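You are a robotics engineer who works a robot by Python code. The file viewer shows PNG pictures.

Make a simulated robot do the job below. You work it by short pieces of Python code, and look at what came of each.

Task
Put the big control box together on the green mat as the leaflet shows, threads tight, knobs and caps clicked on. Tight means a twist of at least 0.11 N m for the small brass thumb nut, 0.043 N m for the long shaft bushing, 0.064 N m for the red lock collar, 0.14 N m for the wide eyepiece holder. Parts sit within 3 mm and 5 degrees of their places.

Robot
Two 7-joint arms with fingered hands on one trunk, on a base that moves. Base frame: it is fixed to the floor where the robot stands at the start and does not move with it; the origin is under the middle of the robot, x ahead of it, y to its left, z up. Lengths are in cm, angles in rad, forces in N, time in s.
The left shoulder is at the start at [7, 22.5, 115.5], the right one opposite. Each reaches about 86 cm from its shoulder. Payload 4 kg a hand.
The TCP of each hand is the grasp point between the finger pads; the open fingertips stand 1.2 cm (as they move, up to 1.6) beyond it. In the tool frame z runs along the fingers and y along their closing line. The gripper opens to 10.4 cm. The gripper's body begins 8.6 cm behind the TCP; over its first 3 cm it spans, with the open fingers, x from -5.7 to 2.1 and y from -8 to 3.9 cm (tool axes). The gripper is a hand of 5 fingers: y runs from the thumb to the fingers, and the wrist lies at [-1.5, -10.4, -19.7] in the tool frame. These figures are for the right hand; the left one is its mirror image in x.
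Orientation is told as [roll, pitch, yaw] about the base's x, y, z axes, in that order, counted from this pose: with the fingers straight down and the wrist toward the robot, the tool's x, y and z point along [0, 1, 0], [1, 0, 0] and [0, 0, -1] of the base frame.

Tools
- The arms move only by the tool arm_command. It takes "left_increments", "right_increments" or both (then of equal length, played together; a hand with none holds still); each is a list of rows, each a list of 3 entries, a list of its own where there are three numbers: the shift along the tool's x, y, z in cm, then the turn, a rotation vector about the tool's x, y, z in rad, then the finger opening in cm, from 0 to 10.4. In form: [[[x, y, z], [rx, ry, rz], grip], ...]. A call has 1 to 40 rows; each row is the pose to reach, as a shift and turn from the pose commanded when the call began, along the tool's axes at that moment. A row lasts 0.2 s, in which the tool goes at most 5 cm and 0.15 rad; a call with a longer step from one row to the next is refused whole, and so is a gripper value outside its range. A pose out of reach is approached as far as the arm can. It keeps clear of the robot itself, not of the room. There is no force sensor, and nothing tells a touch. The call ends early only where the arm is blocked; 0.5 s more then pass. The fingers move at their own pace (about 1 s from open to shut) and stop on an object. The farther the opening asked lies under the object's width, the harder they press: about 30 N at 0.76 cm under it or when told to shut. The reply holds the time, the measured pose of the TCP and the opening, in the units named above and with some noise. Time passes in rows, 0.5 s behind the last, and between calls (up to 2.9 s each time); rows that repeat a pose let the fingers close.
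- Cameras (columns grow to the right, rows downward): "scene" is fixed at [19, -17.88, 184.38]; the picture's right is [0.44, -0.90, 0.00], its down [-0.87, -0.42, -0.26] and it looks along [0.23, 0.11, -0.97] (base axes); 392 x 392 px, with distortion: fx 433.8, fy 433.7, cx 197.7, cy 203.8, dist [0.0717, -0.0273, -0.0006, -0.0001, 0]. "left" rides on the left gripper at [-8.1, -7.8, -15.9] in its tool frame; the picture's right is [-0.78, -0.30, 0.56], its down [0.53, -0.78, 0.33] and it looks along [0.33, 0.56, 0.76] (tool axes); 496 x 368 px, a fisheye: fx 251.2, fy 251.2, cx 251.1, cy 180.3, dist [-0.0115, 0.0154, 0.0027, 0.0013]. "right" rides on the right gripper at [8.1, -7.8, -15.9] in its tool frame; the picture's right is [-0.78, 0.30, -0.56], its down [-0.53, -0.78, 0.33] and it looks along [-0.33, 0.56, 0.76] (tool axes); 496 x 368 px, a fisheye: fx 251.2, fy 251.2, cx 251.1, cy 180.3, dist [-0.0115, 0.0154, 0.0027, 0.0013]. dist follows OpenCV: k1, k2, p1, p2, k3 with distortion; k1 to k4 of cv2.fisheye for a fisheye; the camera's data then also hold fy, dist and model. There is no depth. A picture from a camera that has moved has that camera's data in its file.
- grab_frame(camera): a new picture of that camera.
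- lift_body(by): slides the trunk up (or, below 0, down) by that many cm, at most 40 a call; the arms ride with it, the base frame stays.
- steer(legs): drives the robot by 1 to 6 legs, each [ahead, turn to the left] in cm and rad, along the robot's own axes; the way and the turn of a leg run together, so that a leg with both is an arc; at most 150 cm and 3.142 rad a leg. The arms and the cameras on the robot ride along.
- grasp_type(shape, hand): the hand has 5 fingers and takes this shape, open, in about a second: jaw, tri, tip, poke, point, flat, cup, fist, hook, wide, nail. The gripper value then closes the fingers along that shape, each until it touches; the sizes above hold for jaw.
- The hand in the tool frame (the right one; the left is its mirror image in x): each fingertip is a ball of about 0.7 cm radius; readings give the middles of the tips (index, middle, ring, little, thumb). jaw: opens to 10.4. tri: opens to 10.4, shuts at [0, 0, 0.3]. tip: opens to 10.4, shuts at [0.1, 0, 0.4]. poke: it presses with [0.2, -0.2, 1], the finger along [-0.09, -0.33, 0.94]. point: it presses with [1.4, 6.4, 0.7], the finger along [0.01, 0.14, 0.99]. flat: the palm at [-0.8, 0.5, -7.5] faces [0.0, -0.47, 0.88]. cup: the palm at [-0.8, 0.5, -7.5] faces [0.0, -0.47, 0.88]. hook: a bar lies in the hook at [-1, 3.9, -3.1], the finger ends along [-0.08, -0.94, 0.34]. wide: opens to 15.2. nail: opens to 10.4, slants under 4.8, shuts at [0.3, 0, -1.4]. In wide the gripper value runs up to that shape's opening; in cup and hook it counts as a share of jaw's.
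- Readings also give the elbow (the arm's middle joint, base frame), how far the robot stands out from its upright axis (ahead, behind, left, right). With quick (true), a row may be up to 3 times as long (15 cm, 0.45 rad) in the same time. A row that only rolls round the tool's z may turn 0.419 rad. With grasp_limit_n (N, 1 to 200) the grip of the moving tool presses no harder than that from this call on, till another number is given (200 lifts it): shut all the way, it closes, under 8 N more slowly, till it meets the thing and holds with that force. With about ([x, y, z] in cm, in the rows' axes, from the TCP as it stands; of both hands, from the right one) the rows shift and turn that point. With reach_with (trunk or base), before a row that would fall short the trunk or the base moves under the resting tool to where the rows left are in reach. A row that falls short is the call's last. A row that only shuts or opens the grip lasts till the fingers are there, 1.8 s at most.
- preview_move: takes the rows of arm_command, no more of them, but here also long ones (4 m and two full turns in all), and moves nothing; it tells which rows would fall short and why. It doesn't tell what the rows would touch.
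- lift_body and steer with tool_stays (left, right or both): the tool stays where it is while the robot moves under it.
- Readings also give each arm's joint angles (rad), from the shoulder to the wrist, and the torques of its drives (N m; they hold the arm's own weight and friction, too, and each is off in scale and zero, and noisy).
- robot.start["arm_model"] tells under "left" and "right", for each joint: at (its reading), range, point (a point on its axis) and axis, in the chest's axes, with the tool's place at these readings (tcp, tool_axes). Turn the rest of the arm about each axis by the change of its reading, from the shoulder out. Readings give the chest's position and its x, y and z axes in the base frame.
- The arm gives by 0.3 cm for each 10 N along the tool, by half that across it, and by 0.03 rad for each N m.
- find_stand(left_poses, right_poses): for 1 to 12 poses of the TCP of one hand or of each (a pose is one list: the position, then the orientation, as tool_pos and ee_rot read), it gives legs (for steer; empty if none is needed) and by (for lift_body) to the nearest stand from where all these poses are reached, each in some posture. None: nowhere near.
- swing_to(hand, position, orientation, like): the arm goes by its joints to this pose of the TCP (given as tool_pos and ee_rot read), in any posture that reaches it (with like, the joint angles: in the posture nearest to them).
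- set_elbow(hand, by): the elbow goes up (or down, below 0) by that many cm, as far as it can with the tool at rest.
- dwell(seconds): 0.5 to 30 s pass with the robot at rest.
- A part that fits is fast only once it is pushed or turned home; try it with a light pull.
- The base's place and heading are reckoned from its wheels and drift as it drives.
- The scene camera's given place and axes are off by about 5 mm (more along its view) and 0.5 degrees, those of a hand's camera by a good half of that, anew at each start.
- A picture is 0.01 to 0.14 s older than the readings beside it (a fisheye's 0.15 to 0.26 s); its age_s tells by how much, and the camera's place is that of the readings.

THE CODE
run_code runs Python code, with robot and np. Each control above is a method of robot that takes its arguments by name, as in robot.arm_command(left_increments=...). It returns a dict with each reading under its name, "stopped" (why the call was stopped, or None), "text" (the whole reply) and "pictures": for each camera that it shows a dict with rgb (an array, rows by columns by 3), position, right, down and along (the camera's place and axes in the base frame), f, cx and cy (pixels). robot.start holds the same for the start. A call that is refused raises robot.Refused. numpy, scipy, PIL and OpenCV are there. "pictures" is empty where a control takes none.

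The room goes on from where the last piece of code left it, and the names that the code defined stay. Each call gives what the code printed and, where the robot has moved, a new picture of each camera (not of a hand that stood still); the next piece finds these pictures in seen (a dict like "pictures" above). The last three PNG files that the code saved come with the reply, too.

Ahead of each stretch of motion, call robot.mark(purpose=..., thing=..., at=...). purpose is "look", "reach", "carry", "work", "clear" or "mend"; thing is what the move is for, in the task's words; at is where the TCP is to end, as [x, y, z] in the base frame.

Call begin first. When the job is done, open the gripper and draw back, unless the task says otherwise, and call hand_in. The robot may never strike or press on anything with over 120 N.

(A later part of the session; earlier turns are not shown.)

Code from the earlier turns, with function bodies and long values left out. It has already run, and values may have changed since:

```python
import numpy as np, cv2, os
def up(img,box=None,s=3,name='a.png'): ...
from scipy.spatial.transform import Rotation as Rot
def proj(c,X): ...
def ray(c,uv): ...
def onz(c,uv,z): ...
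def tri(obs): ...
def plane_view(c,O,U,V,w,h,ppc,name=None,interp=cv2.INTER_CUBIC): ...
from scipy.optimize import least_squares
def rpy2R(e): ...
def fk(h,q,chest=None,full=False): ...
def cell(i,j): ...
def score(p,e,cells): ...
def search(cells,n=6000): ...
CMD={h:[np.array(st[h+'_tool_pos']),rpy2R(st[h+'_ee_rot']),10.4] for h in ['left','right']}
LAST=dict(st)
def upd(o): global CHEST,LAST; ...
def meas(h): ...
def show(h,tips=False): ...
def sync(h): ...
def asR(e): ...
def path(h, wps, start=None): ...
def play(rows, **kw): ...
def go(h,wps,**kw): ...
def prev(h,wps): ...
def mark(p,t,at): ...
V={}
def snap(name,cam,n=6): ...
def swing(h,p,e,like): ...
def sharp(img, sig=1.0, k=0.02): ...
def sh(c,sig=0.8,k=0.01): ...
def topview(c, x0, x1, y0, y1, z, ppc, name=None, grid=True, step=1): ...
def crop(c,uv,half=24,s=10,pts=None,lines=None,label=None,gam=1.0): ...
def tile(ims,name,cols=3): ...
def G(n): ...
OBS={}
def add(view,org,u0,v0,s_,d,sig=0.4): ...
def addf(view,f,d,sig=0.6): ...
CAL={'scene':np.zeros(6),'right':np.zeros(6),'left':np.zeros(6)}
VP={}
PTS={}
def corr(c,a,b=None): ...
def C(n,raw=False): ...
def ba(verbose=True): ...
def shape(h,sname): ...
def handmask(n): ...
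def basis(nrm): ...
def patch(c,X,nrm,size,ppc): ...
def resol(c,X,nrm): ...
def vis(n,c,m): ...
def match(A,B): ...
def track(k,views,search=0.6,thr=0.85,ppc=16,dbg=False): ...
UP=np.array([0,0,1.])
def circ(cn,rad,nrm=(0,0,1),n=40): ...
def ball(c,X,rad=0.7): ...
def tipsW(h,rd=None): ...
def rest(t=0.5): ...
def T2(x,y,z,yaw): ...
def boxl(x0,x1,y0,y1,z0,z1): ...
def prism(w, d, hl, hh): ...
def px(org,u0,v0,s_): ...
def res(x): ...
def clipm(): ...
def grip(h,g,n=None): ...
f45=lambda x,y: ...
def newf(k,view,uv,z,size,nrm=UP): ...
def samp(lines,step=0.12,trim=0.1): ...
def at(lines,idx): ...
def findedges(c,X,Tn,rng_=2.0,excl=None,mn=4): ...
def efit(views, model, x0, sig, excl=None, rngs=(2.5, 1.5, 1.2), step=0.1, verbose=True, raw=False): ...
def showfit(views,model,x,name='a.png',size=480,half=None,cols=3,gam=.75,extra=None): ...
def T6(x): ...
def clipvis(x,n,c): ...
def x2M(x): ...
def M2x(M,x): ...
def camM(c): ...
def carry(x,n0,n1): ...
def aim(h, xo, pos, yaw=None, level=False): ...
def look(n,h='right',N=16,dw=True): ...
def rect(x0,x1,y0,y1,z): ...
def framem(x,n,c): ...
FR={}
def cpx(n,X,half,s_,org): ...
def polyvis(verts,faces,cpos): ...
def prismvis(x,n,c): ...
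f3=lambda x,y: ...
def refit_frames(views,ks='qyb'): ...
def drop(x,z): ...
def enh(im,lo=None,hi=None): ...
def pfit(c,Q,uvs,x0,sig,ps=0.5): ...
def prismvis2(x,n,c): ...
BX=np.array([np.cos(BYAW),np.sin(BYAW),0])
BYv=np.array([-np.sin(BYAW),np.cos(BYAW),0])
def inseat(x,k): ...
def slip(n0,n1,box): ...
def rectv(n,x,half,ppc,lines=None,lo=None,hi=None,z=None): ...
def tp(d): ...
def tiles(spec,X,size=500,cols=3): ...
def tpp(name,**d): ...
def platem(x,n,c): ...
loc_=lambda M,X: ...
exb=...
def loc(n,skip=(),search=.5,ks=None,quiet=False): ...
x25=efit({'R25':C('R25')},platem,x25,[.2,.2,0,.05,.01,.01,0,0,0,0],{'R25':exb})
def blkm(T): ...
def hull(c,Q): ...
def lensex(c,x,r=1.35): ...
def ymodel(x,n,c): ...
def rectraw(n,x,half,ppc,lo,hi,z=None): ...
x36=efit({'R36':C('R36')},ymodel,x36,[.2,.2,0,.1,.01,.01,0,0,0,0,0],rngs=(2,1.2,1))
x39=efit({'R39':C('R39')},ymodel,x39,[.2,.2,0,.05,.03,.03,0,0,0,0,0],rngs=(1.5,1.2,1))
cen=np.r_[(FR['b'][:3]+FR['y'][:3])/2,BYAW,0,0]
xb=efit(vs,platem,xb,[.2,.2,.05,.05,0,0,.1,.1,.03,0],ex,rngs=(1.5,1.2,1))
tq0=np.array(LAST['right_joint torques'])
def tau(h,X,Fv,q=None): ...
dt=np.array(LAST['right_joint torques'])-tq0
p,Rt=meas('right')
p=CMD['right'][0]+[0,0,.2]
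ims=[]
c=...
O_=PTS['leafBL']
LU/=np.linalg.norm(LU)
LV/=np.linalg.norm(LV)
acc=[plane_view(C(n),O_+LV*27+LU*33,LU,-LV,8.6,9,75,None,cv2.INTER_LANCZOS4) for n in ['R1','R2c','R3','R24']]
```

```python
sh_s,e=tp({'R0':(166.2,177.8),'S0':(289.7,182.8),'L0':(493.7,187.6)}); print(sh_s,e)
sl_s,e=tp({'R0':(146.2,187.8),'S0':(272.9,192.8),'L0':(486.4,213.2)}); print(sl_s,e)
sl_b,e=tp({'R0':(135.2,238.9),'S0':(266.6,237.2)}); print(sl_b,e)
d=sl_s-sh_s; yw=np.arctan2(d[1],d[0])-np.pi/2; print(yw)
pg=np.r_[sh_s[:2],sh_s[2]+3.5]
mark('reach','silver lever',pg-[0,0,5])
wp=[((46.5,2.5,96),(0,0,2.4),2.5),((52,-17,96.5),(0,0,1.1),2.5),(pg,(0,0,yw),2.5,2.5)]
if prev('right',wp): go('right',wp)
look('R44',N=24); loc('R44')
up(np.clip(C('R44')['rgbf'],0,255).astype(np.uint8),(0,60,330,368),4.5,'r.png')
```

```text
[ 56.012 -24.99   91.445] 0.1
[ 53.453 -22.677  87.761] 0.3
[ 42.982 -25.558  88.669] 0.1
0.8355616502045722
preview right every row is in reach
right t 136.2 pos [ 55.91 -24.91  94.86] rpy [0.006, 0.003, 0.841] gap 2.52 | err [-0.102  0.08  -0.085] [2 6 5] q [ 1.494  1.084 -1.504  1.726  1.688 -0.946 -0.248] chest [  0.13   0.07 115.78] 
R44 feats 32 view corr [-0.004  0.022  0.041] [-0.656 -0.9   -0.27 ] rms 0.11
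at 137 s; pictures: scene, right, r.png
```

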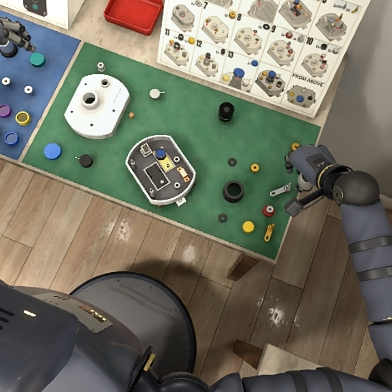

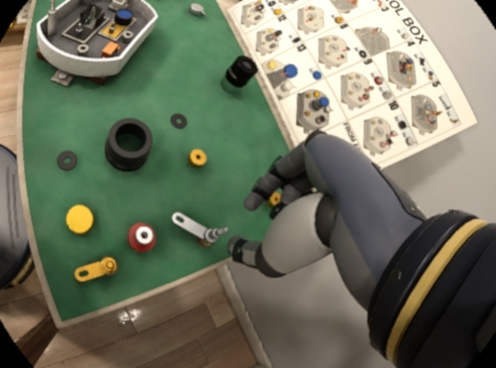

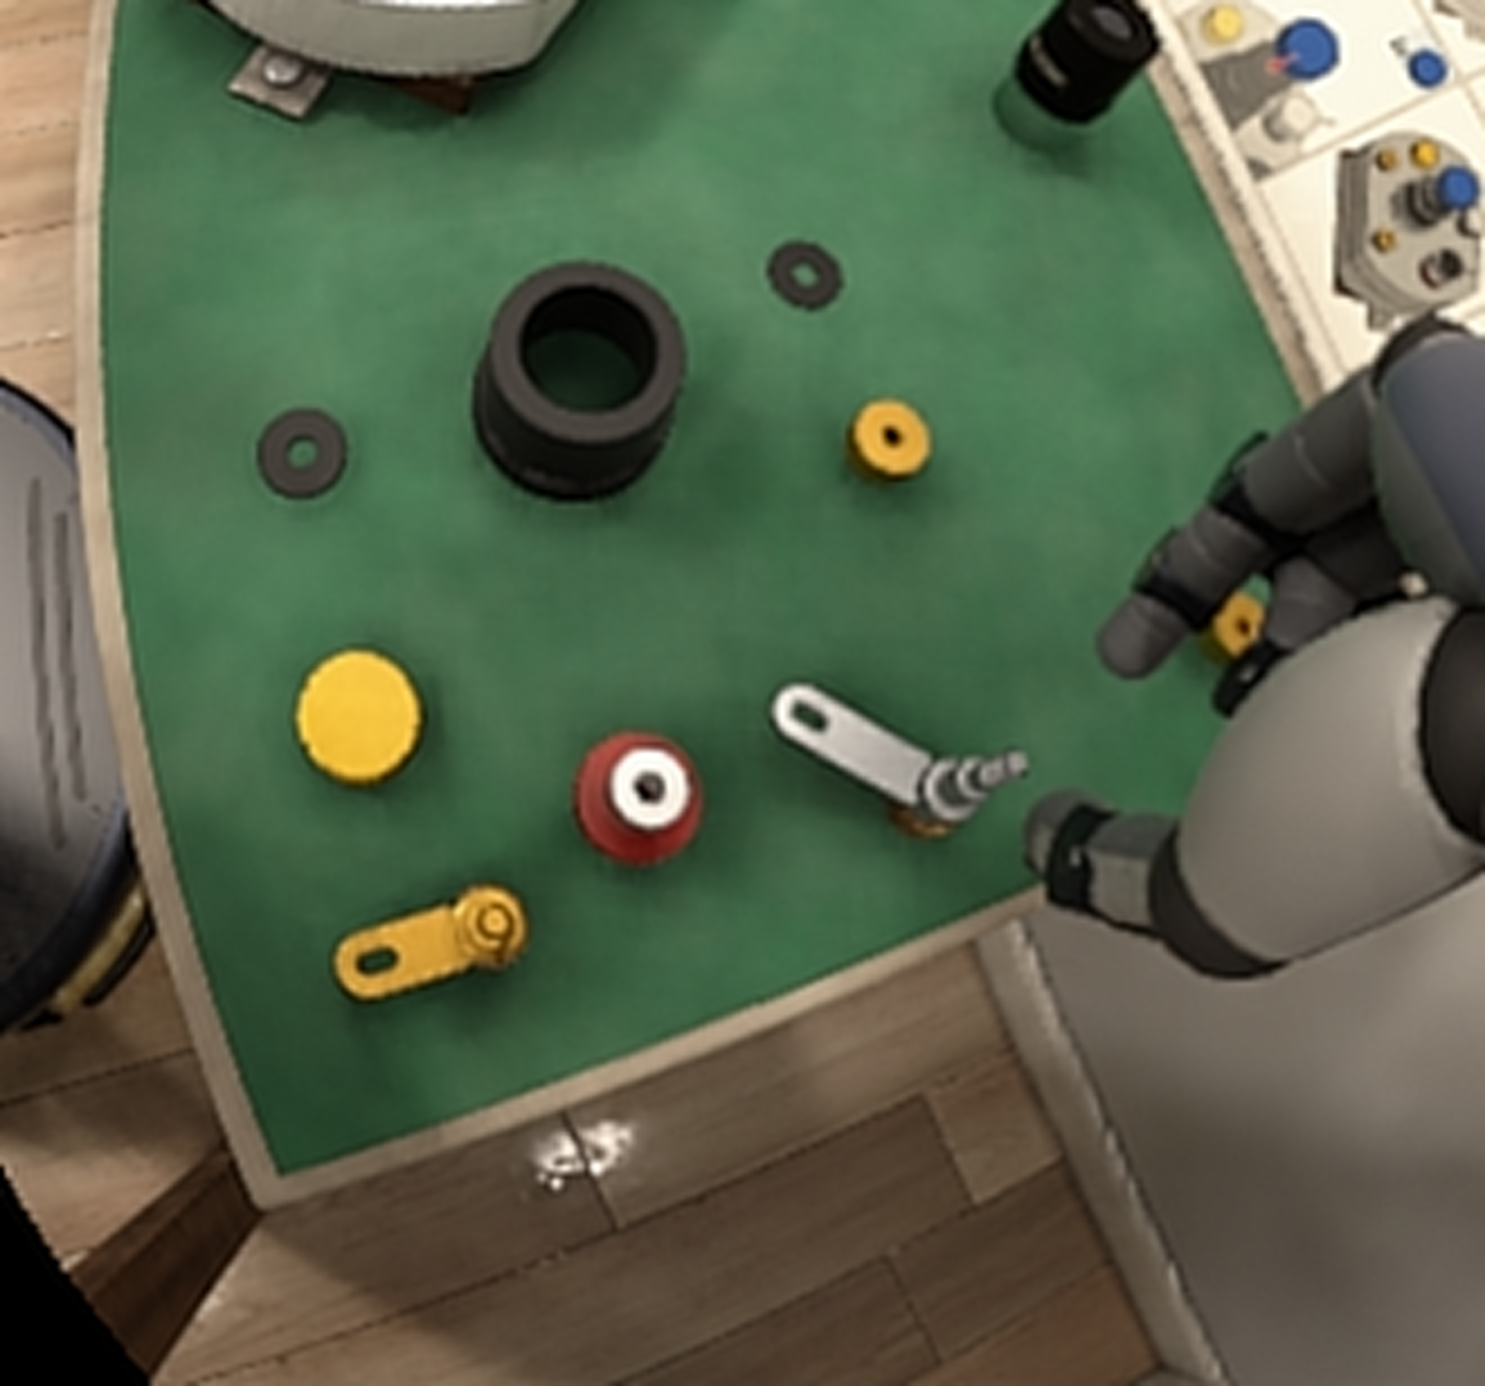

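```python
newf('w2','R44',f45(302,453),86.3,2.8); newf('ycap','R44',f45(358,715),87.2,3.3)
for k in ['w2','ycap']:
    for it in range(3):
        track(k,['R0','L0','S0','R6','R9','R11','R37','R41','R43','R12'],search=.8 if it==0 else .5,thr=.8); PTS[k]=tri([(C(v,True),np.array(o[:2])) for v,o in OBS[k].items()])[0]
    print(k,PTS[k],list(OBS[k]))
loc('R44')
c=C('R44'); top,e=tp({'R0':(166.2,177.8),'S0':(289.7,182.8),'L0':(493.7,187.6),'R44':f45(1018,763)}); print(top,e)
sl,e=tp({'R0':(146.2,187.8),'S0':(272.9,192.8),'L0':(486.4,213.2),'R44':f45(809,715)}); print(sl,e,np.linalg.norm((sl-top)[:2]))
ax=[np.r_[top[:2],z] for z in np.arange(86,92,1.)]
tile([crop(c,(203,229),(34,22),20),crop(c,(203,229),(34,22),20,pts=ax)],'a.png',1)
```

```text
w2 [ 43.215 -14.556  86.09 ] ['R44', 'R0', 'L0', 'S0']
ycap [ 43.861 -20.806  87.005] ['R44', 'R0', 'S0']
R44 feats 34 view corr [-0.008  0.017  0.047] [-0.668 -0.818 -0.165] rms 0.11
[ 56.023 -24.999  91.461] 0.6
[ 53.459 -22.68   87.75 ] 0.3 3.4568164565587858
at 137 s; pictures: a.png
```

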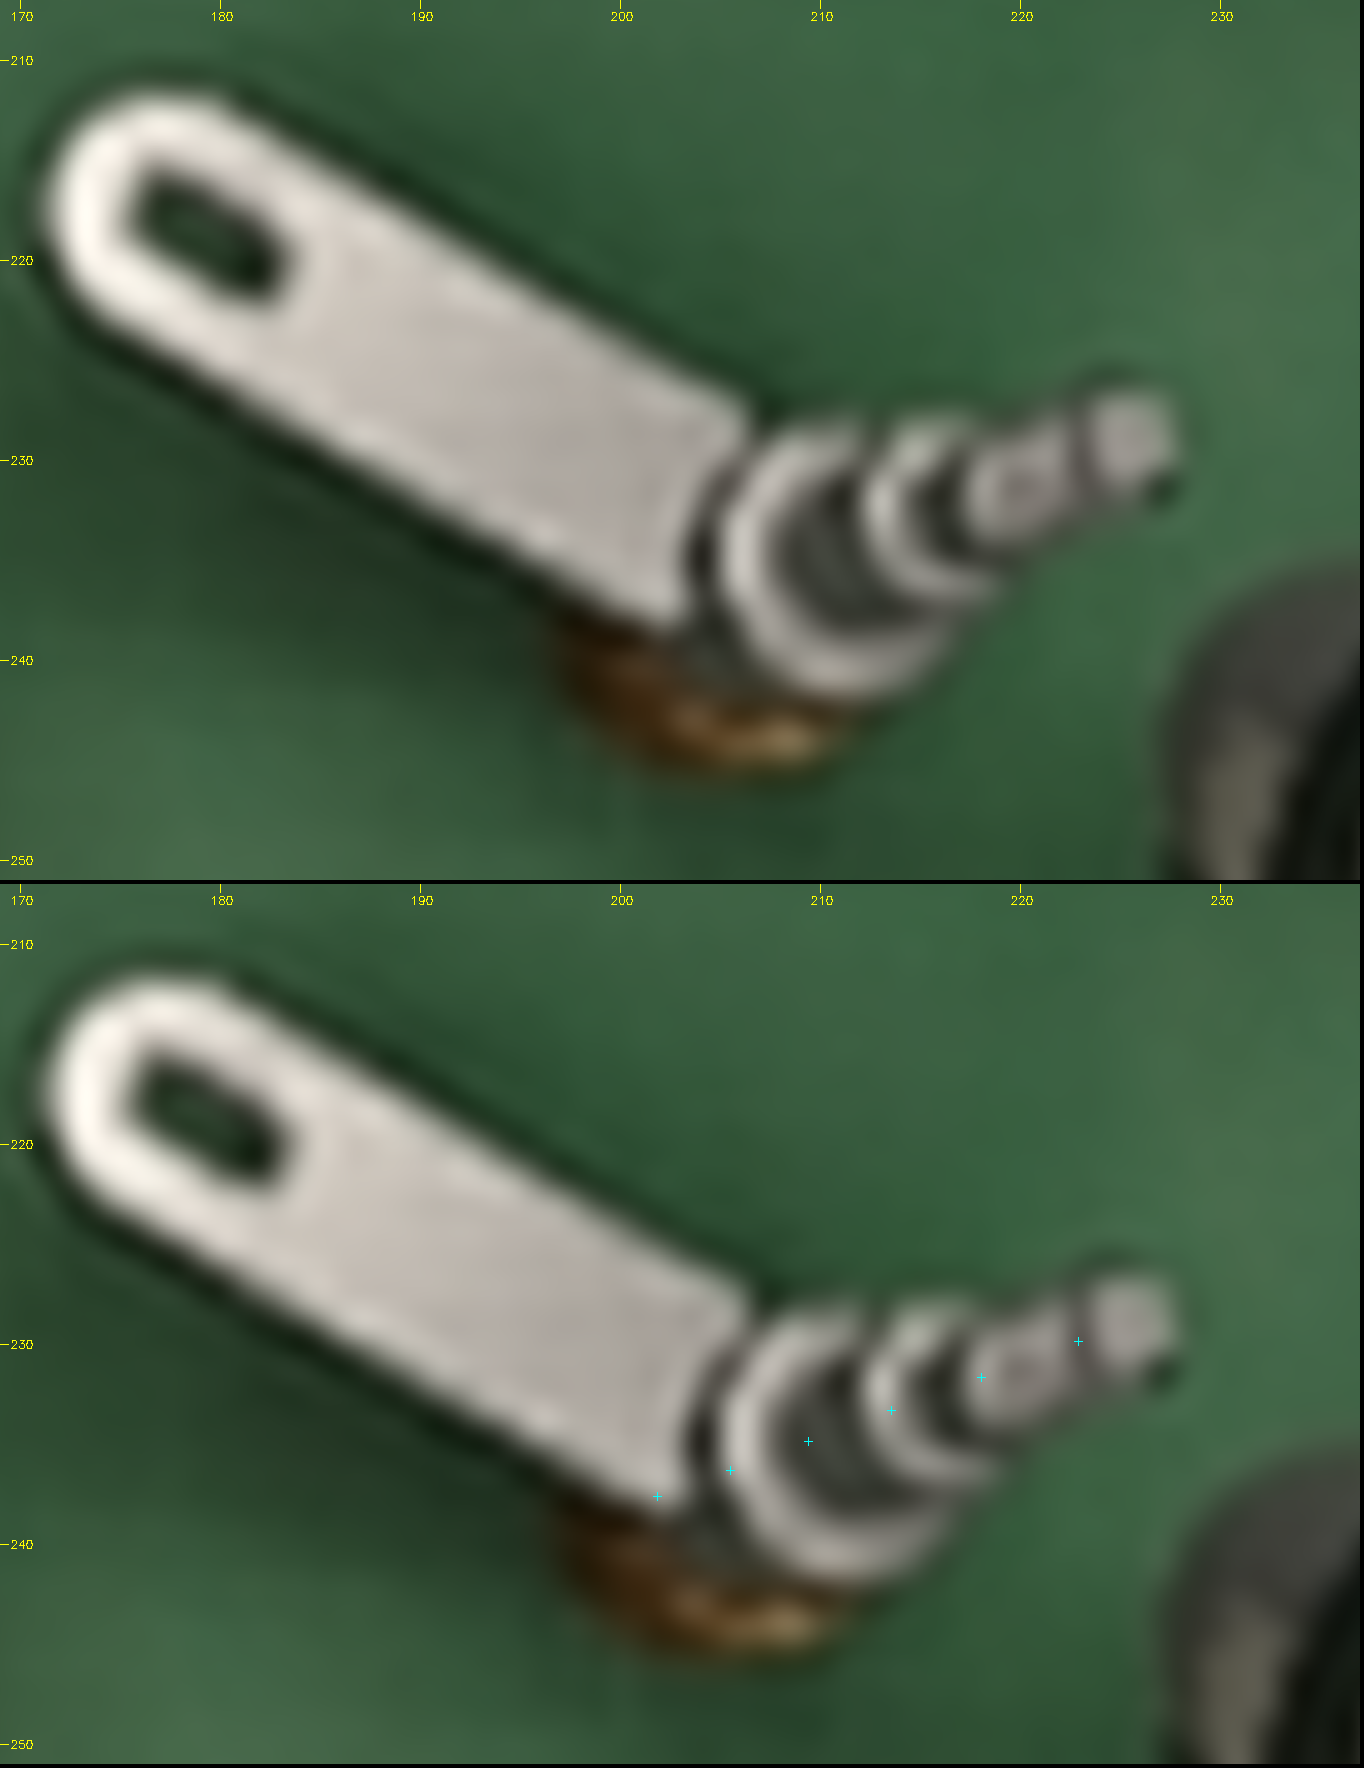

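```python
def toolM(p,Rm): M=np.eye(4); M[:3,:3]=Rm; M[:3,3]=p; return M
TC={}
def fitTC(h):
    Ms=[np.linalg.inv(toolM(*V[n]['tool'][h]))@camM(corr(V[n],CAL[h])) for n in V if V[n]['cam']==h and 'tool' in V[n]]
    M=np.eye(4); M[:3,3]=np.mean([m[:3,3] for m in Ms],0); M[:3,:3]=Rot.from_matrix([m[:3,:3] for m in Ms]).mean().as_matrix(); TC[h]=M
    print(h,M[:3,3],np.std([m[:3,3] for m in Ms],0))
fitTC('right'); fitTC('left')
def toolof(n): return camM(C(n,True))@np.linalg.inv(TC[V[n]['cam']])
def intool(n,X): return (np.linalg.inv(toolof(n))@np.r_[X,1])[:3]
print('tool by camera - reading',np.array([toolof(n)[:3,3]-V[n]['tool']['right'][0] for n in V if n in VP and n[0]=='R']).std(0))
print('lens axis in tool',intool('R36',T6(x36)([-1.294,0,1.1])),intool('R39',T6(x39)([-1.294,0,1.1])))
x25n=efit({'R25':C('R25')},platem,np.r_[x25[:2],xb[2],x25[3:]],[.2,.2,0,.05,.01,.01,0,0,0,0],{'R25':exb},verbose=False); print('black',intool('R25',T6(x25n)([-.95,0,1.1])))
c=C('R44'); Mt=np.linalg.inv(toolof('R44'))
for nme,uv in [('index',(252.0,203.6)),('thumb',(236,244.5))]:
    o=(Mt@np.r_[c['position'],1])[:3]; d=Mt[:3,:3]@ray(c,np.array(uv))
    print(nme,[ (o+d*(z-o[2])/d[2]).round(2) for z in (.2,.4,.6)])
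show('right',True)
tile([crop(c,(245,225),34,12,pts=[(252.0,203.6),(236,244.5)],gam=.6)],'a.png')
pB=T6(np.r_[FR['b'][:3],-2.101,0,0])([2.02,.14,0]); pW=T6(np.r_[FR['y'][:3],-2.101,0,0])([1.9,.04,0])
print(PTS['sB'],PTS['sW'],np.linalg.norm((pB-PTS['sB'])[:2]),np.linalg.norm((pW-PTS['sW'])[:2]))
```

```text
right [  7.89   -8.123 -16.086] [0.114 0.144 0.094]
left [ -7.964  -7.612 -16.276] [0.069 0.038 0.058]
tool by camera - reading [0.097 0.097 0.065]
lens axis in tool [0.079 0.011 0.388] [ 0.094 -0.02   0.338]
black [0.077 0.069 0.389]
index [array([-0.01,  1.82,  0.2 ]), array([-0.1 ,  1.94,  0.4 ]), array([-0.2 ,  2.06,  0.6 ])]
thumb [array([ 0.11, -1.99,  0.2 ]), array([ 0.01, -1.92,  0.4 ]), array([-0.08, -1.84,  0.6 ])]
right t 136.7 pos [ 55.9  -24.89  94.88] rpy [0.004, 0.003, 0.841] gap 2.52 | err [-0.112  0.1   -0.065] [0 5 5] q [ 1.494  1.084 -1.504  1.726  1.686 -0.946 -0.246] chest [  0.13   0.06 115.78] 
   tips [[-0.01, 1.94, 0.35], [-0.85, -0.4, -4.68], [-2.51, -0.68, -5.48], [-3.66, -0.79, -6.22], [0.01, -1.97, 0.32]]
[44.852 -1.996 89.301] [50.493  0.962 89.3  ] 3.6574978067444555 2.3584993284821865
at 137 s; pictures: a.png
```

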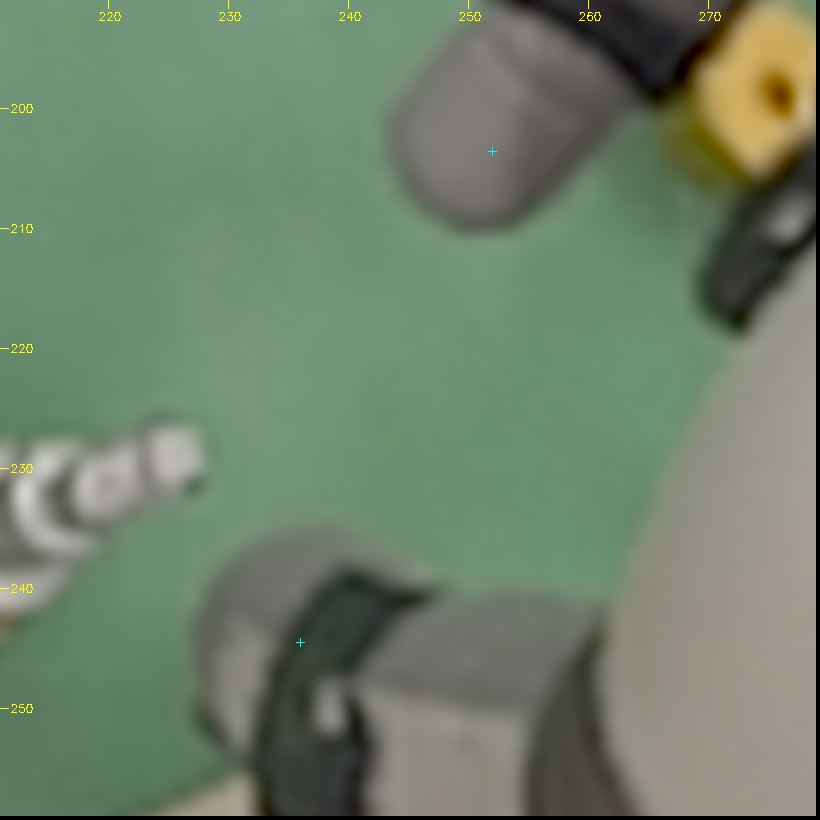

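```python
def bias(n): h=V[n]['cam']; return CMD[h][0]-toolof(n)[:3,3]
yw=0.835; Rg=rpy2R([0,0,yw]); pg=np.r_[top[:2],89.5]-0.03*Rg[:,0]
b=bias('R44'); print(b)
go('right',[(pg+b*[.5,.5,0]+[0,0,3],Rg,2.2,1.5),(pg+b*[.5,.5,0],Rg,2.2,1)]); look('R45',N=24); loc('R45')
print('axis in tool',intool('R45',np.r_[top[:2],89.15]))
def arc(cn,r_,a0,a1,n=16): t=np.linspace(a0,a1,n); return np.array(cn)+np.c_[r_*np.cos(t),r_*np.sin(t),0*t]
def leverm(x,n,c):
    # origin: on the axis at the arm's top face; x[6] slot centre, x[7] half width, x[8] slot half len, x[9] slot half width, x[10] end, x[11] top height
    T=T6(x); s_,w,a,b,e,h=x[6:12]
    return [T([(.9,w,0),(e-w,w,0)]),T([(.9,-w,0),(e-w,-w,0)]),T(arc((e-w,0,0),w,-np.pi/2,np.pi/2)),T([(s_-a+.1,b,0),(s_+a-.1,b,0)]),T([(s_-a+.1,-b,0),(s_+a-.1,-b,0)]),T([(s_-a,-b,0),(s_-a,b,0)]),T([(s_+a,-b,0),(s_+a,b,0)])]
xl=np.r_[top[:2],87.75,yw+np.pi/2,0,0,3.46,.55,.38,.2,4.25,3.71]
vs={n:C(n) for n in ['R44','R45']}
xl=efit(vs,leverm,xl,[0,0,.1,.05,0,0,.1,.1,.1,.05,.1,0],rngs=(2,1.2,1))
showfit(vs,leverm,xl,size=700,half=42,extra=[(circ(np.r_[top[:2],z],r_),2) for z,r_ in [(88.4,.68),(89.7,.45),(91.46,.22)]])
```

```text
[-0.05   0.097  0.038]
right t 138.1 pos [ 56.11 -24.95  89.27] rpy [0.003, 0.002, 0.833] gap 2.32 | err [ 0.09   0.021 -0.23 ] [ 1  4 -2] q [ 1.388  1.072 -1.529  1.707  1.628 -0.838 -0.26 ] chest [  0.14   0.05 115.78] 
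R45 feats 25 view corr [-0.024  0.019 -0.012] [-0.068  0.256 -1.316] rms 0.15
axis in tool [ 0.101 -0.036  0.329]
fit [ 56.023 -24.999  87.753   2.415   0.      0.      3.431   0.622   0.423   0.215   4.245   3.71 ] 
  sd [0.    0.    0.027 0.004 0.    0.    0.016 0.004 0.015 0.011 0.011 0.   ] rms 0.26 n 169
at 139 s; pictures: scene, right, a.png
```

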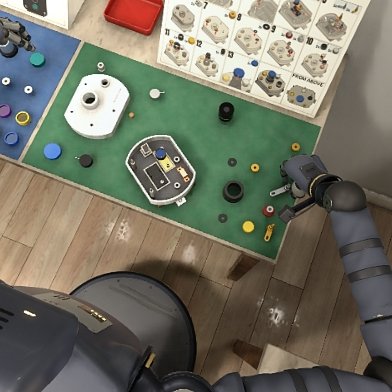

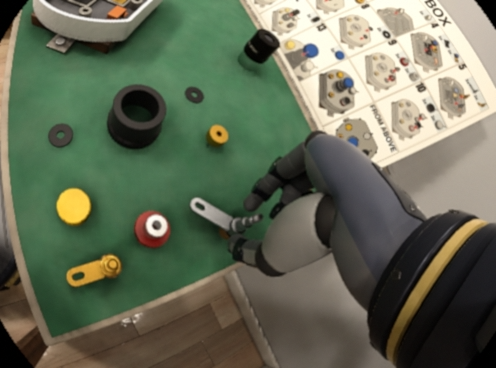

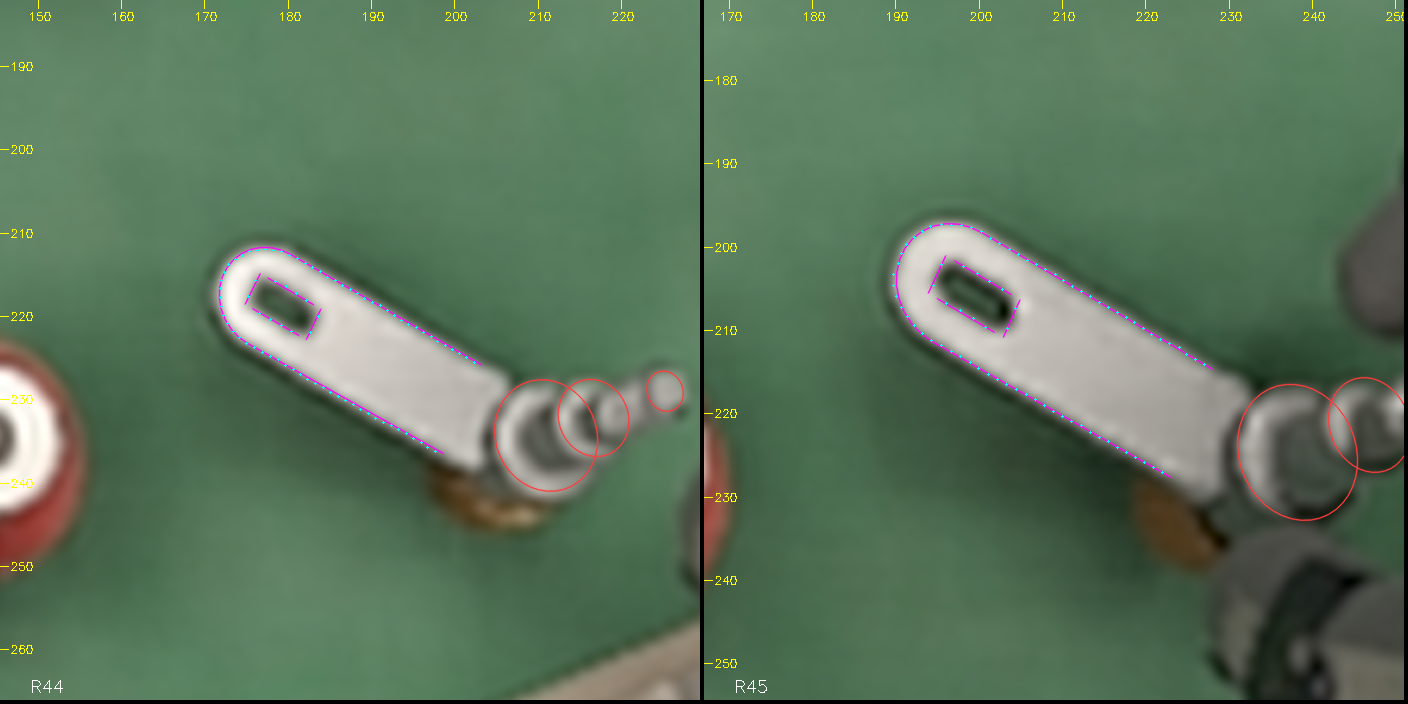

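```python
go('right',[(CMD['right'][0]+.05*Rg[:,0]+[0,0,.05],None,None)]); grip('right',0,8); look('R46',N=16); loc('R46')
def levfull(x,n,c):
    T=T6(x); z=x2M(x)[:3,2]
    return leverm(x,n,c)+[T(e) for e in rect(-.2,.2,-.2,.2,x[11])][:0]
x46=efit({'R46':C('R46')},leverm,xl,[.1,.1,0,.1,.03,.03,0,0,0,0,0,0],rngs=(3,2,1.2,1))
def levx(x): T=T6(x); z=x2M(x)[:3,2]; return [(circ(T([0,0,h_]),r_,z),2) for h_,r_ in [(.65,.68),(1.95,.45),(x[11],.22)]]
showfit({'R46':C('R46')},leverm,x46,'a.png',size=800,half=52,extra=levx(x46))
mark('carry','silver lever',np.r_[PTS['sB'][:2],91.4]); p0=CMD['right'][0].copy()
go('right',[(p0+[0,0,2.4],None,None,.6)]); look('R47',N=16); loc('R47')
x47=efit({'R47':C('R47')},leverm,carry(x46,'R46','R47'),[.1,.1,0,.1,.05,.05,0,0,0,0,0,0],rngs=(3,2,1.2,1))
tile([crop(C('R47'),(228,222),(50,34),14,gam=.7)],'b.png')
```

```text
right t 138.8 pos [ 56.08 -24.93  89.3 ] rpy [0.003, 0.002, 0.833] gap 2.32 | err [ 0.098  0.008 -0.25 ] [ 1  4 -2] q [ 1.388  1.072 -1.529  1.709  1.627 -0.838 -0.26 ] chest [  0.12   0.06 115.78] 
right t 140.5 pos [ 55.95 -24.87  89.45] rpy [0.003, 0.002, 0.833] gap 0.48 | err [-0.032  0.068 -0.1  ] [ 1  4 -2] q [ 1.389  1.072 -1.529  1.71   1.625 -0.838 -0.255] chest [  0.14   0.05 115.78] 
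   tips [[0.01, 0.79, 0.34], [-0.74, -0.38, -5.36], [-2.37, -0.71, -6.09], [-3.62, -0.78, -6.52], [-0.09, -1.07, 0.32]]
R46 feats 25 view corr [ 0.046  0.003 -0.019] [0.677 0.687 0.393] rms 0.16
fit [ 56.025 -24.916  87.753   2.479   0.024   0.018   3.431   0.622   0.423   0.215   4.245   3.71 ] 
  sd [0.022 0.02  0.    0.013 0.017 0.027 0.    0.    0.    0.    0.    0.   ] rms 0.3 n 86
right t 142.2 pos [ 55.95 -24.77  91.98] rpy [0.003, 0.002, 0.833] gap 0.36 | err [-0.032  0.168  0.03 ] [ 1  4 -2] q [ 1.424  1.079 -1.503  1.724  1.642 -0.892 -0.243] chest [  0.12   0.06 115.78] 
R47 feats 32 view corr [ 0.007 -0.061 -0.069] [ 0.863 -0.572 -0.116] rms 0.13
fit [ 56.024 -24.944  90.177   2.459   0.051   0.031   3.431   0.622   0.423   0.215   4.245   3.71 ] 
  sd [0.026 0.025 0.    0.019 0.02  0.039 0.    0.    0.    0.    0.    0.   ] rms 0.27 n 86
at 143 s; pictures: scene, right, a.png, b.png
```

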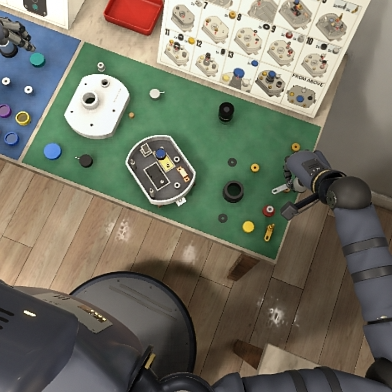

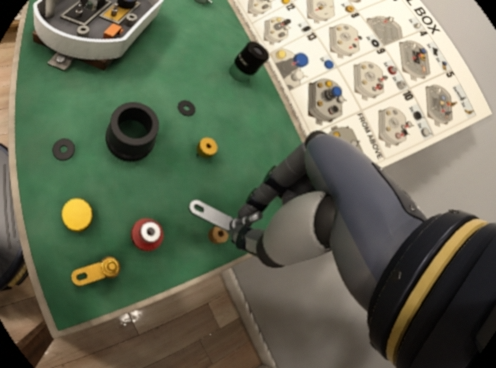

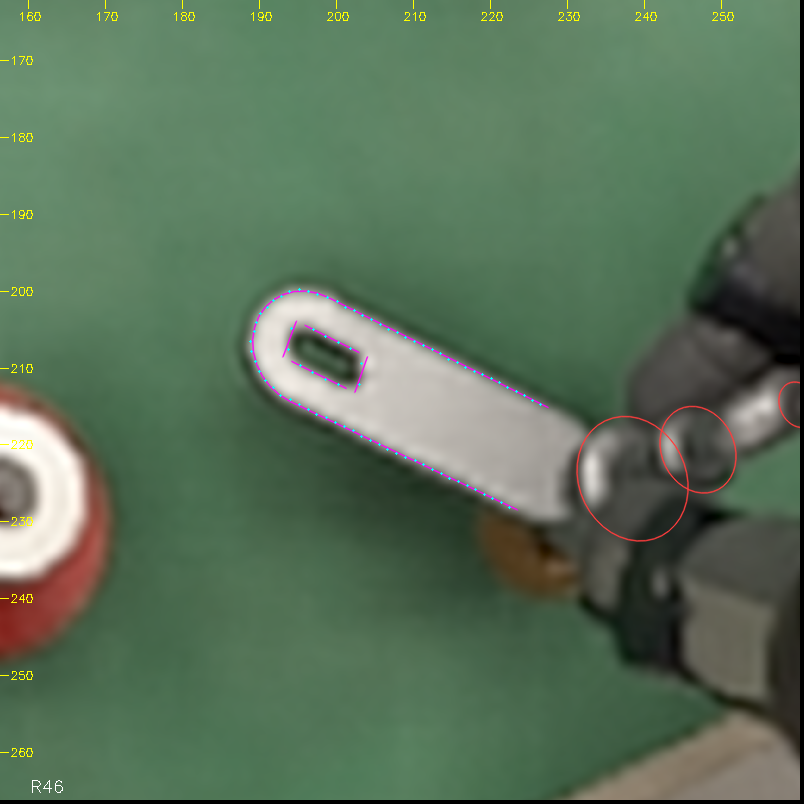

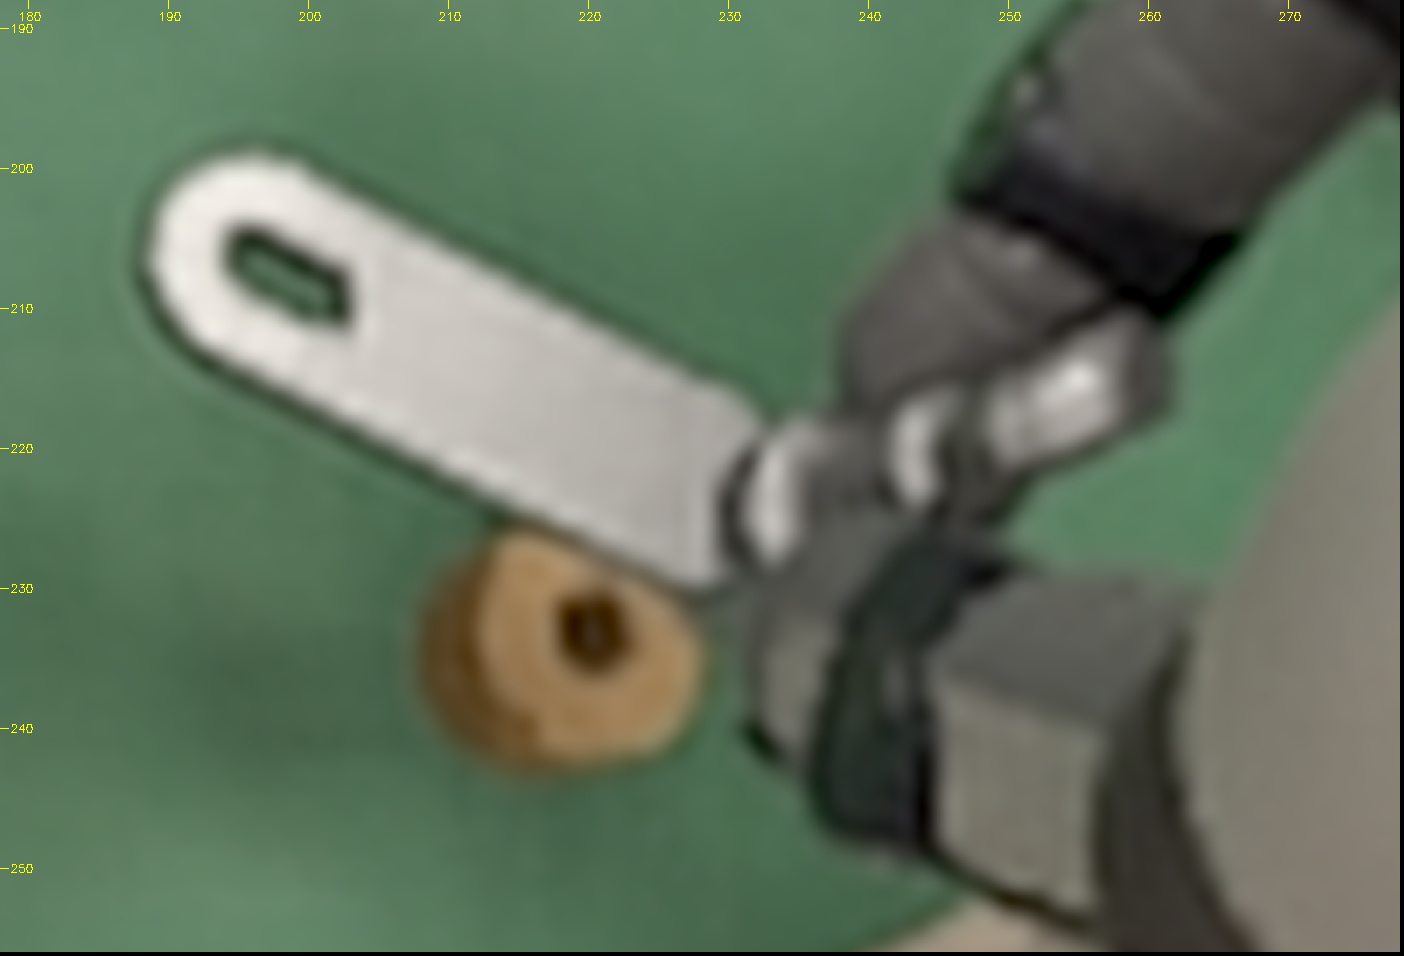

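```python
def levx(x):
    T=T6(x); z=x2M(x)[:3,2]
    return [(circ(T([0,0,h_]),r_,z),2) for h_,r_ in [(.65,.68),(1.95,.45)]]+[(T(e),2) for e in rect(-.2,.2,-.2,.2,x[11])]
tile([crop(C(n),(247,219),(20,14),18,gam=.6,lines=l_) for n,x in [('R45',xl),('R47',x47)] for l_ in (None,levx(x))],'a.png',2)
c=C('R47'); hole=np.array([220.6,233.1]); print([(z,proj(c,np.r_[top[:2],z])) for z in (87.1,87.3,87.5)])
```

```text
[(87.1, array([218.654, 232.661])), (87.3, array([219.601, 232.314])), (87.5, array([220.562, 231.961]))]
at 143 s; pictures: a.png
```

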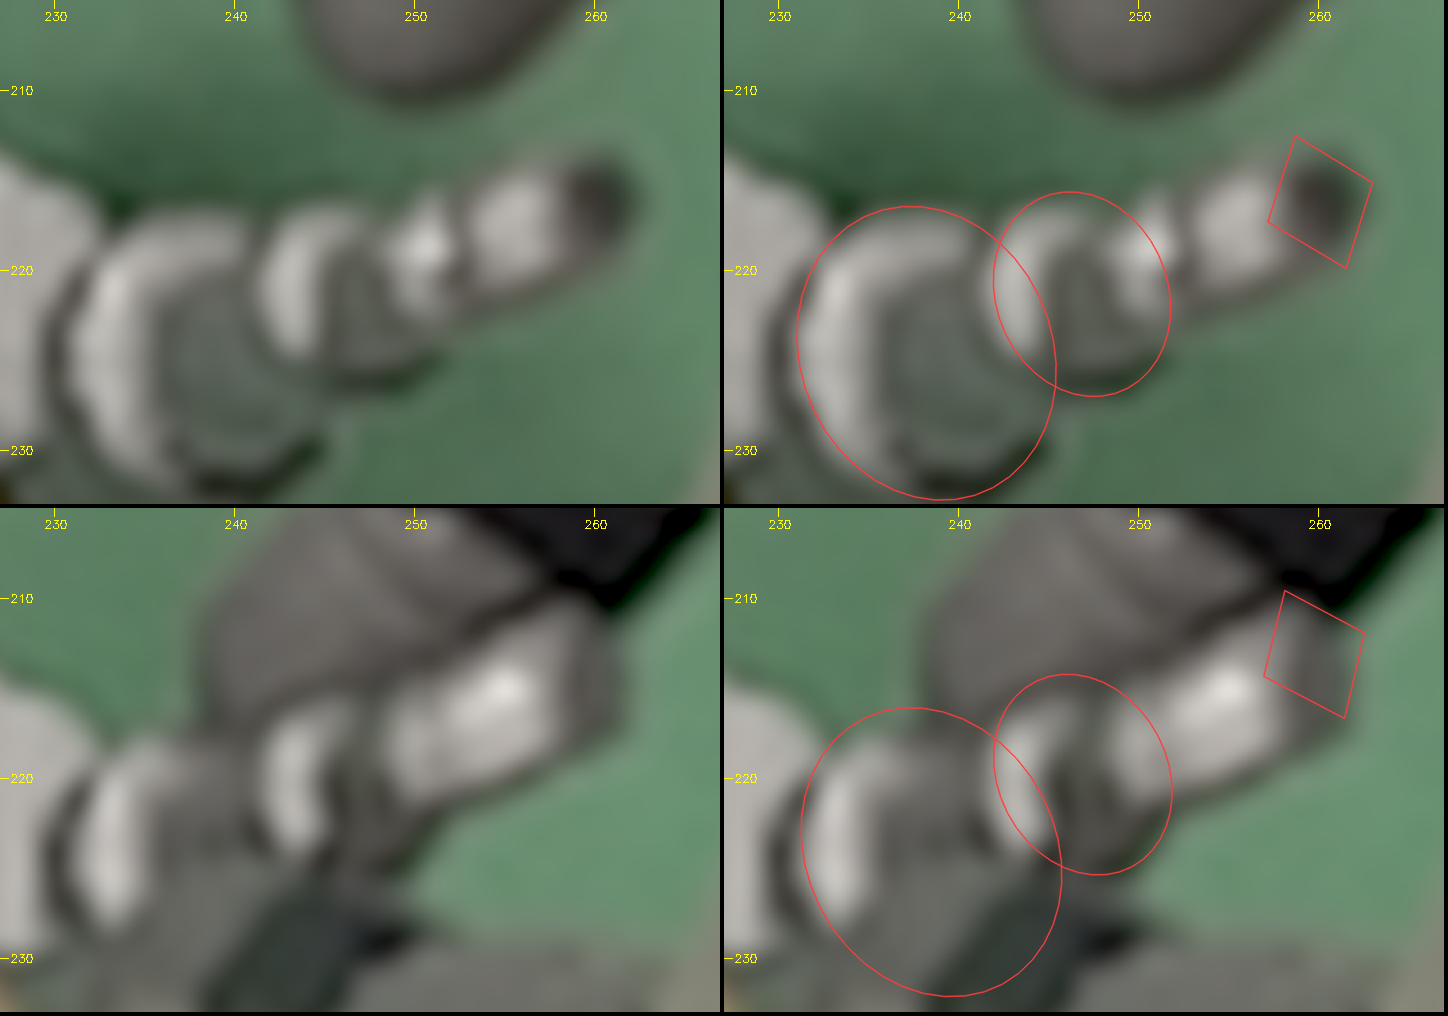

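```python
def efit(views,model,x0,sig,excl=None,rngs=(2.5,1.5,1.2),step=0.1,verbose=True,pts=None):
    x0=np.array(x0,float); sig=np.array(sig,float); fr=sig>0; x=x0.copy(); excl=excl or {}; pts=pts or {}
    for rg in rngs:
        D={}
        for n,c in views.items():
            L=model(x,n,c); idx=samp(L,step); X,Tn=at(L,idx); D[n]=(idx,)+findedges(c,X,Tn,rg,excl.get(n))
        def res(z):
            xx=x0.copy(); xx[fr]=z; o=[]
            for n,c in views.items():
                idx,e,nn,ok,gm=D[n]; X,_=at(model(xx,n,c),idx); r_=((proj(c,X)-e)*nn).sum(1)[ok]/.35
                o.append(np.sign(r_)*np.sqrt(np.log1p(r_*r_))*np.minimum(1,gm[ok]/20)**.5*.8)
                for q,uv,sg in pts.get(n,[]): o.append((proj(c,T6(xx)(q))-uv)/sg)
            return np.concatenate(o+[(z-x0[fr])/sig[fr]])
        s_=least_squares(res,x[fr],x_scale=sig[fr],max_nfev=25); x[fr]=s_.x
    sd=np.zeros(len(x)); sd[fr]=np.sqrt(np.diag(np.linalg.inv(s_.jac.T@s_.jac)))
    efit.pts={n:D[n][1][D[n][3]] for n in D}
    if verbose: print('fit',x,'\n  sd',sd,'rms',round(float(np.sqrt(np.mean(s_.fun**2))),2),'n',len(s_.fun))
    return x
SG6=lambda *a,n=12: list(a)+[0]*(n-len(a))
x47=efit({'R47':C('R47')},leverm,x47,SG6(.1,.1,0,.1,.05,.05),rngs=(1.5,1),pts={'R47':[([0,0,3.71],np.array([259.9,214.2]),.2)]})
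X,e=tp({'R43':proj(C('R43'),[0,0,0])*0+proj(C('R43'),pB*[1,1,0]+[0,0,90.15]),'R41':proj(C('R41'),pB*[1,1,0]+[0,0,90.15])})
d=pB-PTS['sB']; ya=np.arctan2(d[1],d[0]); print(ya)
p,Rm=aim('right',x47,np.r_[PTS['sB'][:2],92.6],ya,level=True); p0=CMD['right'][0].copy()
wp=[(p0+[-1,2,3],None,None,1.5),([p[0],p[1]-1.5,95.5],Rm,None,3),(p,Rm,None,1)]
if prev('right',wp): go('right',wp)
look('R48',N=24); loc('R48')
x48=efit({'R48':C('R48')},leverm,carry(x47,'R47','R48'),SG6(.1,.1,0,.1,.01,.01),rngs=(2,1.2,1))
c=C('R48'); tile([crop(c,(220,222),(52,40),14,gam=.7,lines=leverm(x48,0,0)+levx(x48),pts=[PTS['sB'],np.r_[pB[:2],90.15]])],'a.png')
```

```text
fit [ 56.018 -24.948  90.177   2.46    0.034   0.023   3.431   0.622   0.423   0.215   4.245   3.71 ] 
  sd [0.015 0.015 0.    0.007 0.006 0.007 0.    0.    0.    0.    0.    0.   ] rms 0.28 n 88
1.7822200943781277
preview right every row is in reach
right t 145.8 pos [44.75 -1.93 94.42] rpy [0.022, -0.031, 0.159] gap 0.42 | err [-0.031  0.088  0.048] [-3  1  2] q [ 1.529  0.501 -1.59   2.224  0.84  -1.543  1.588] chest [  0.09  -0.05 115.29] 
R48 feats 33 view corr [0.073 0.13  0.068] [0.715 0.992 1.265] rms 0.11
fit [44.915 -1.902 92.535  1.734  0.002  0.009  3.431  0.622  0.423  0.215  4.245  3.71 ] 
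  sd [0.017 0.014 0.    0.008 0.009 0.01  0.    0.    0.    0.    0.    0.   ] rms 0.36 n 86
at 146 s; pictures: scene, right, a.png
```

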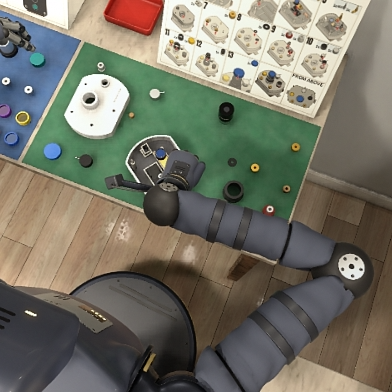

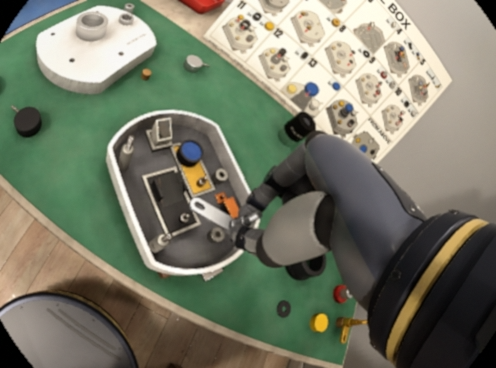

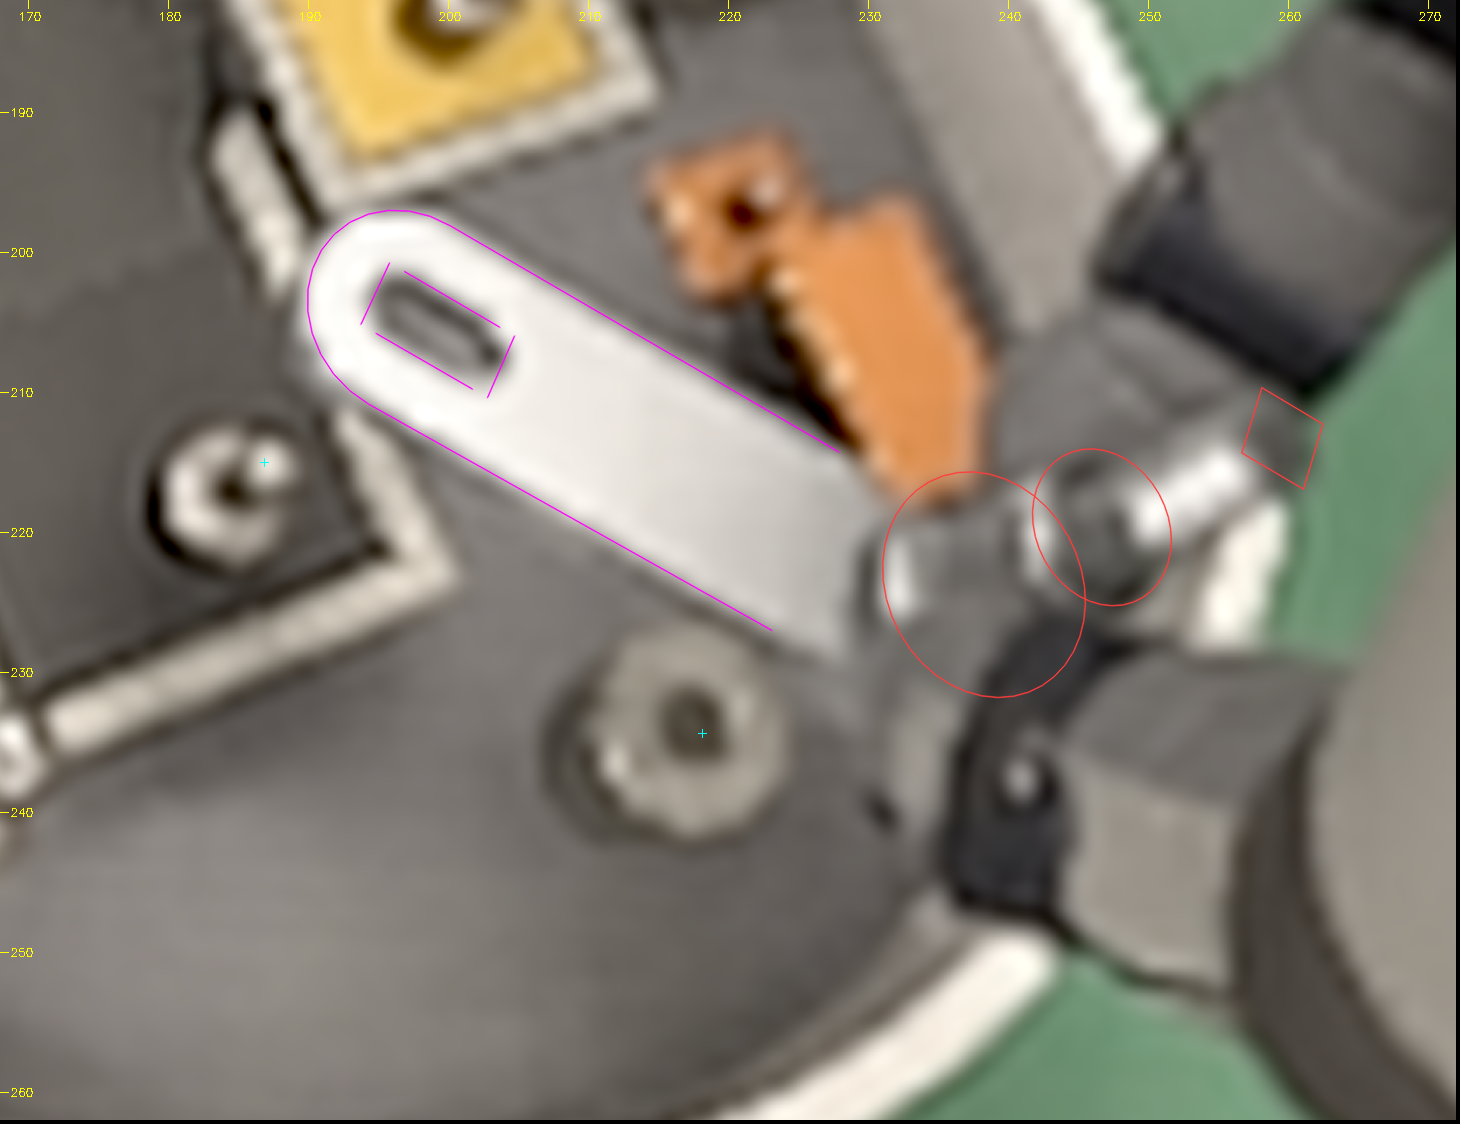

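```python
def ringm(x,n,c): return [circ(x[:3],x[3]),circ(x[:3],x[4])]
SK={}
SK['B']=efit({n:C(n) for n in ['R5','R6','R9','R37','R41','R43','R48']},ringm,np.r_[PTS['sB'],.27,.78],[.2,.2,.2,.1,.1],rngs=(1.5,1.2,1))
SK['W']=efit({n:C(n) for n in ['R5','R35','R38','R41','R43','R48','R34']},ringm,np.r_[PTS['sW'],.27,.78],[.2,.2,.2,.1,.1],rngs=(1.5,1.2,1))
c=C('R48'); print(proj(c,SK['B'][:3]),onz(c,np.array([217.4,233.9]),SK['B'][2]),onz(c,np.array([187.1,215.1]),90.15),pB)
sB=(SK['B'][:3]+onz(c,np.array([217.4,233.9]),SK['B'][2]))/2
d=pB-sB; ya=np.arctan2(d[1],d[0])
p,Rm=aim('right',x48,np.r_[sB[:2],90.95],ya)
go('right',[(p+[0,0,.5],Rm,None,.6),(p,Rm,None,.4)]); look('R49',N=12); loc('R49')
x49=efit({'R49':C('R49')},leverm,carry(x48,'R48','R49'),SG6(.1,.1,0,.1,.01,.01),rngs=(2,1.2,1))
def slotinfo(x,post): return (np.linalg.inv(x2M(x))@np.r_[post[:2],x[2],1])[:2]
print('axis-socket',x49[:2]-sB[:2],'post in lever',slotinfo(x49,pB))
c=C('R49'); tile([crop(c,(220,222),(52,40),14,gam=.7,lines=leverm(x49,0,0)+levx(x49),pts=[sB,np.r_[pB[:2],90.15]])],'a.png')
```

```text
fit [44.857 -1.956 89.281  0.291  0.69 ] 
  sd [0.003 0.003 0.009 0.004 0.003] rms 0.47 n 429
fit [50.516  0.999 89.294  0.287  0.69 ] 
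  sd [0.003 0.003 0.008 0.004 0.003] rms 0.47 n 425
[217.724 234.129] [44.86  -1.917 89.281] [44.092  1.555 90.15 ] [44.084  1.58  88.504]
right t 147.5 pos [44.71 -1.91 92.73] rpy [0.023, -0.033, 0.211] gap 0.46 | err [-0.021  0.15  -0.057] [-2 -1  0] q [ 1.499  0.522 -1.616  2.227  0.794 -1.485  1.541] chest [  0.1   -0.1  115.29] 
R49 feats 34 view corr [0.058 0.047 0.055] [ 0.802  0.753 -0.358] rms 0.16
fit [44.813 -1.943 90.992  1.799  0.009  0.012  3.431  0.622  0.423  0.215  4.245  3.71 ] 
  sd [0.016 0.013 0.    0.008 0.009 0.01  0.    0.    0.    0.    0.    0.   ] rms 0.32 n 86
axis-socket [-0.045 -0.007] post in lever [ 3.596 -0.085]
at 148 s; pictures: scene, right, a.png
```

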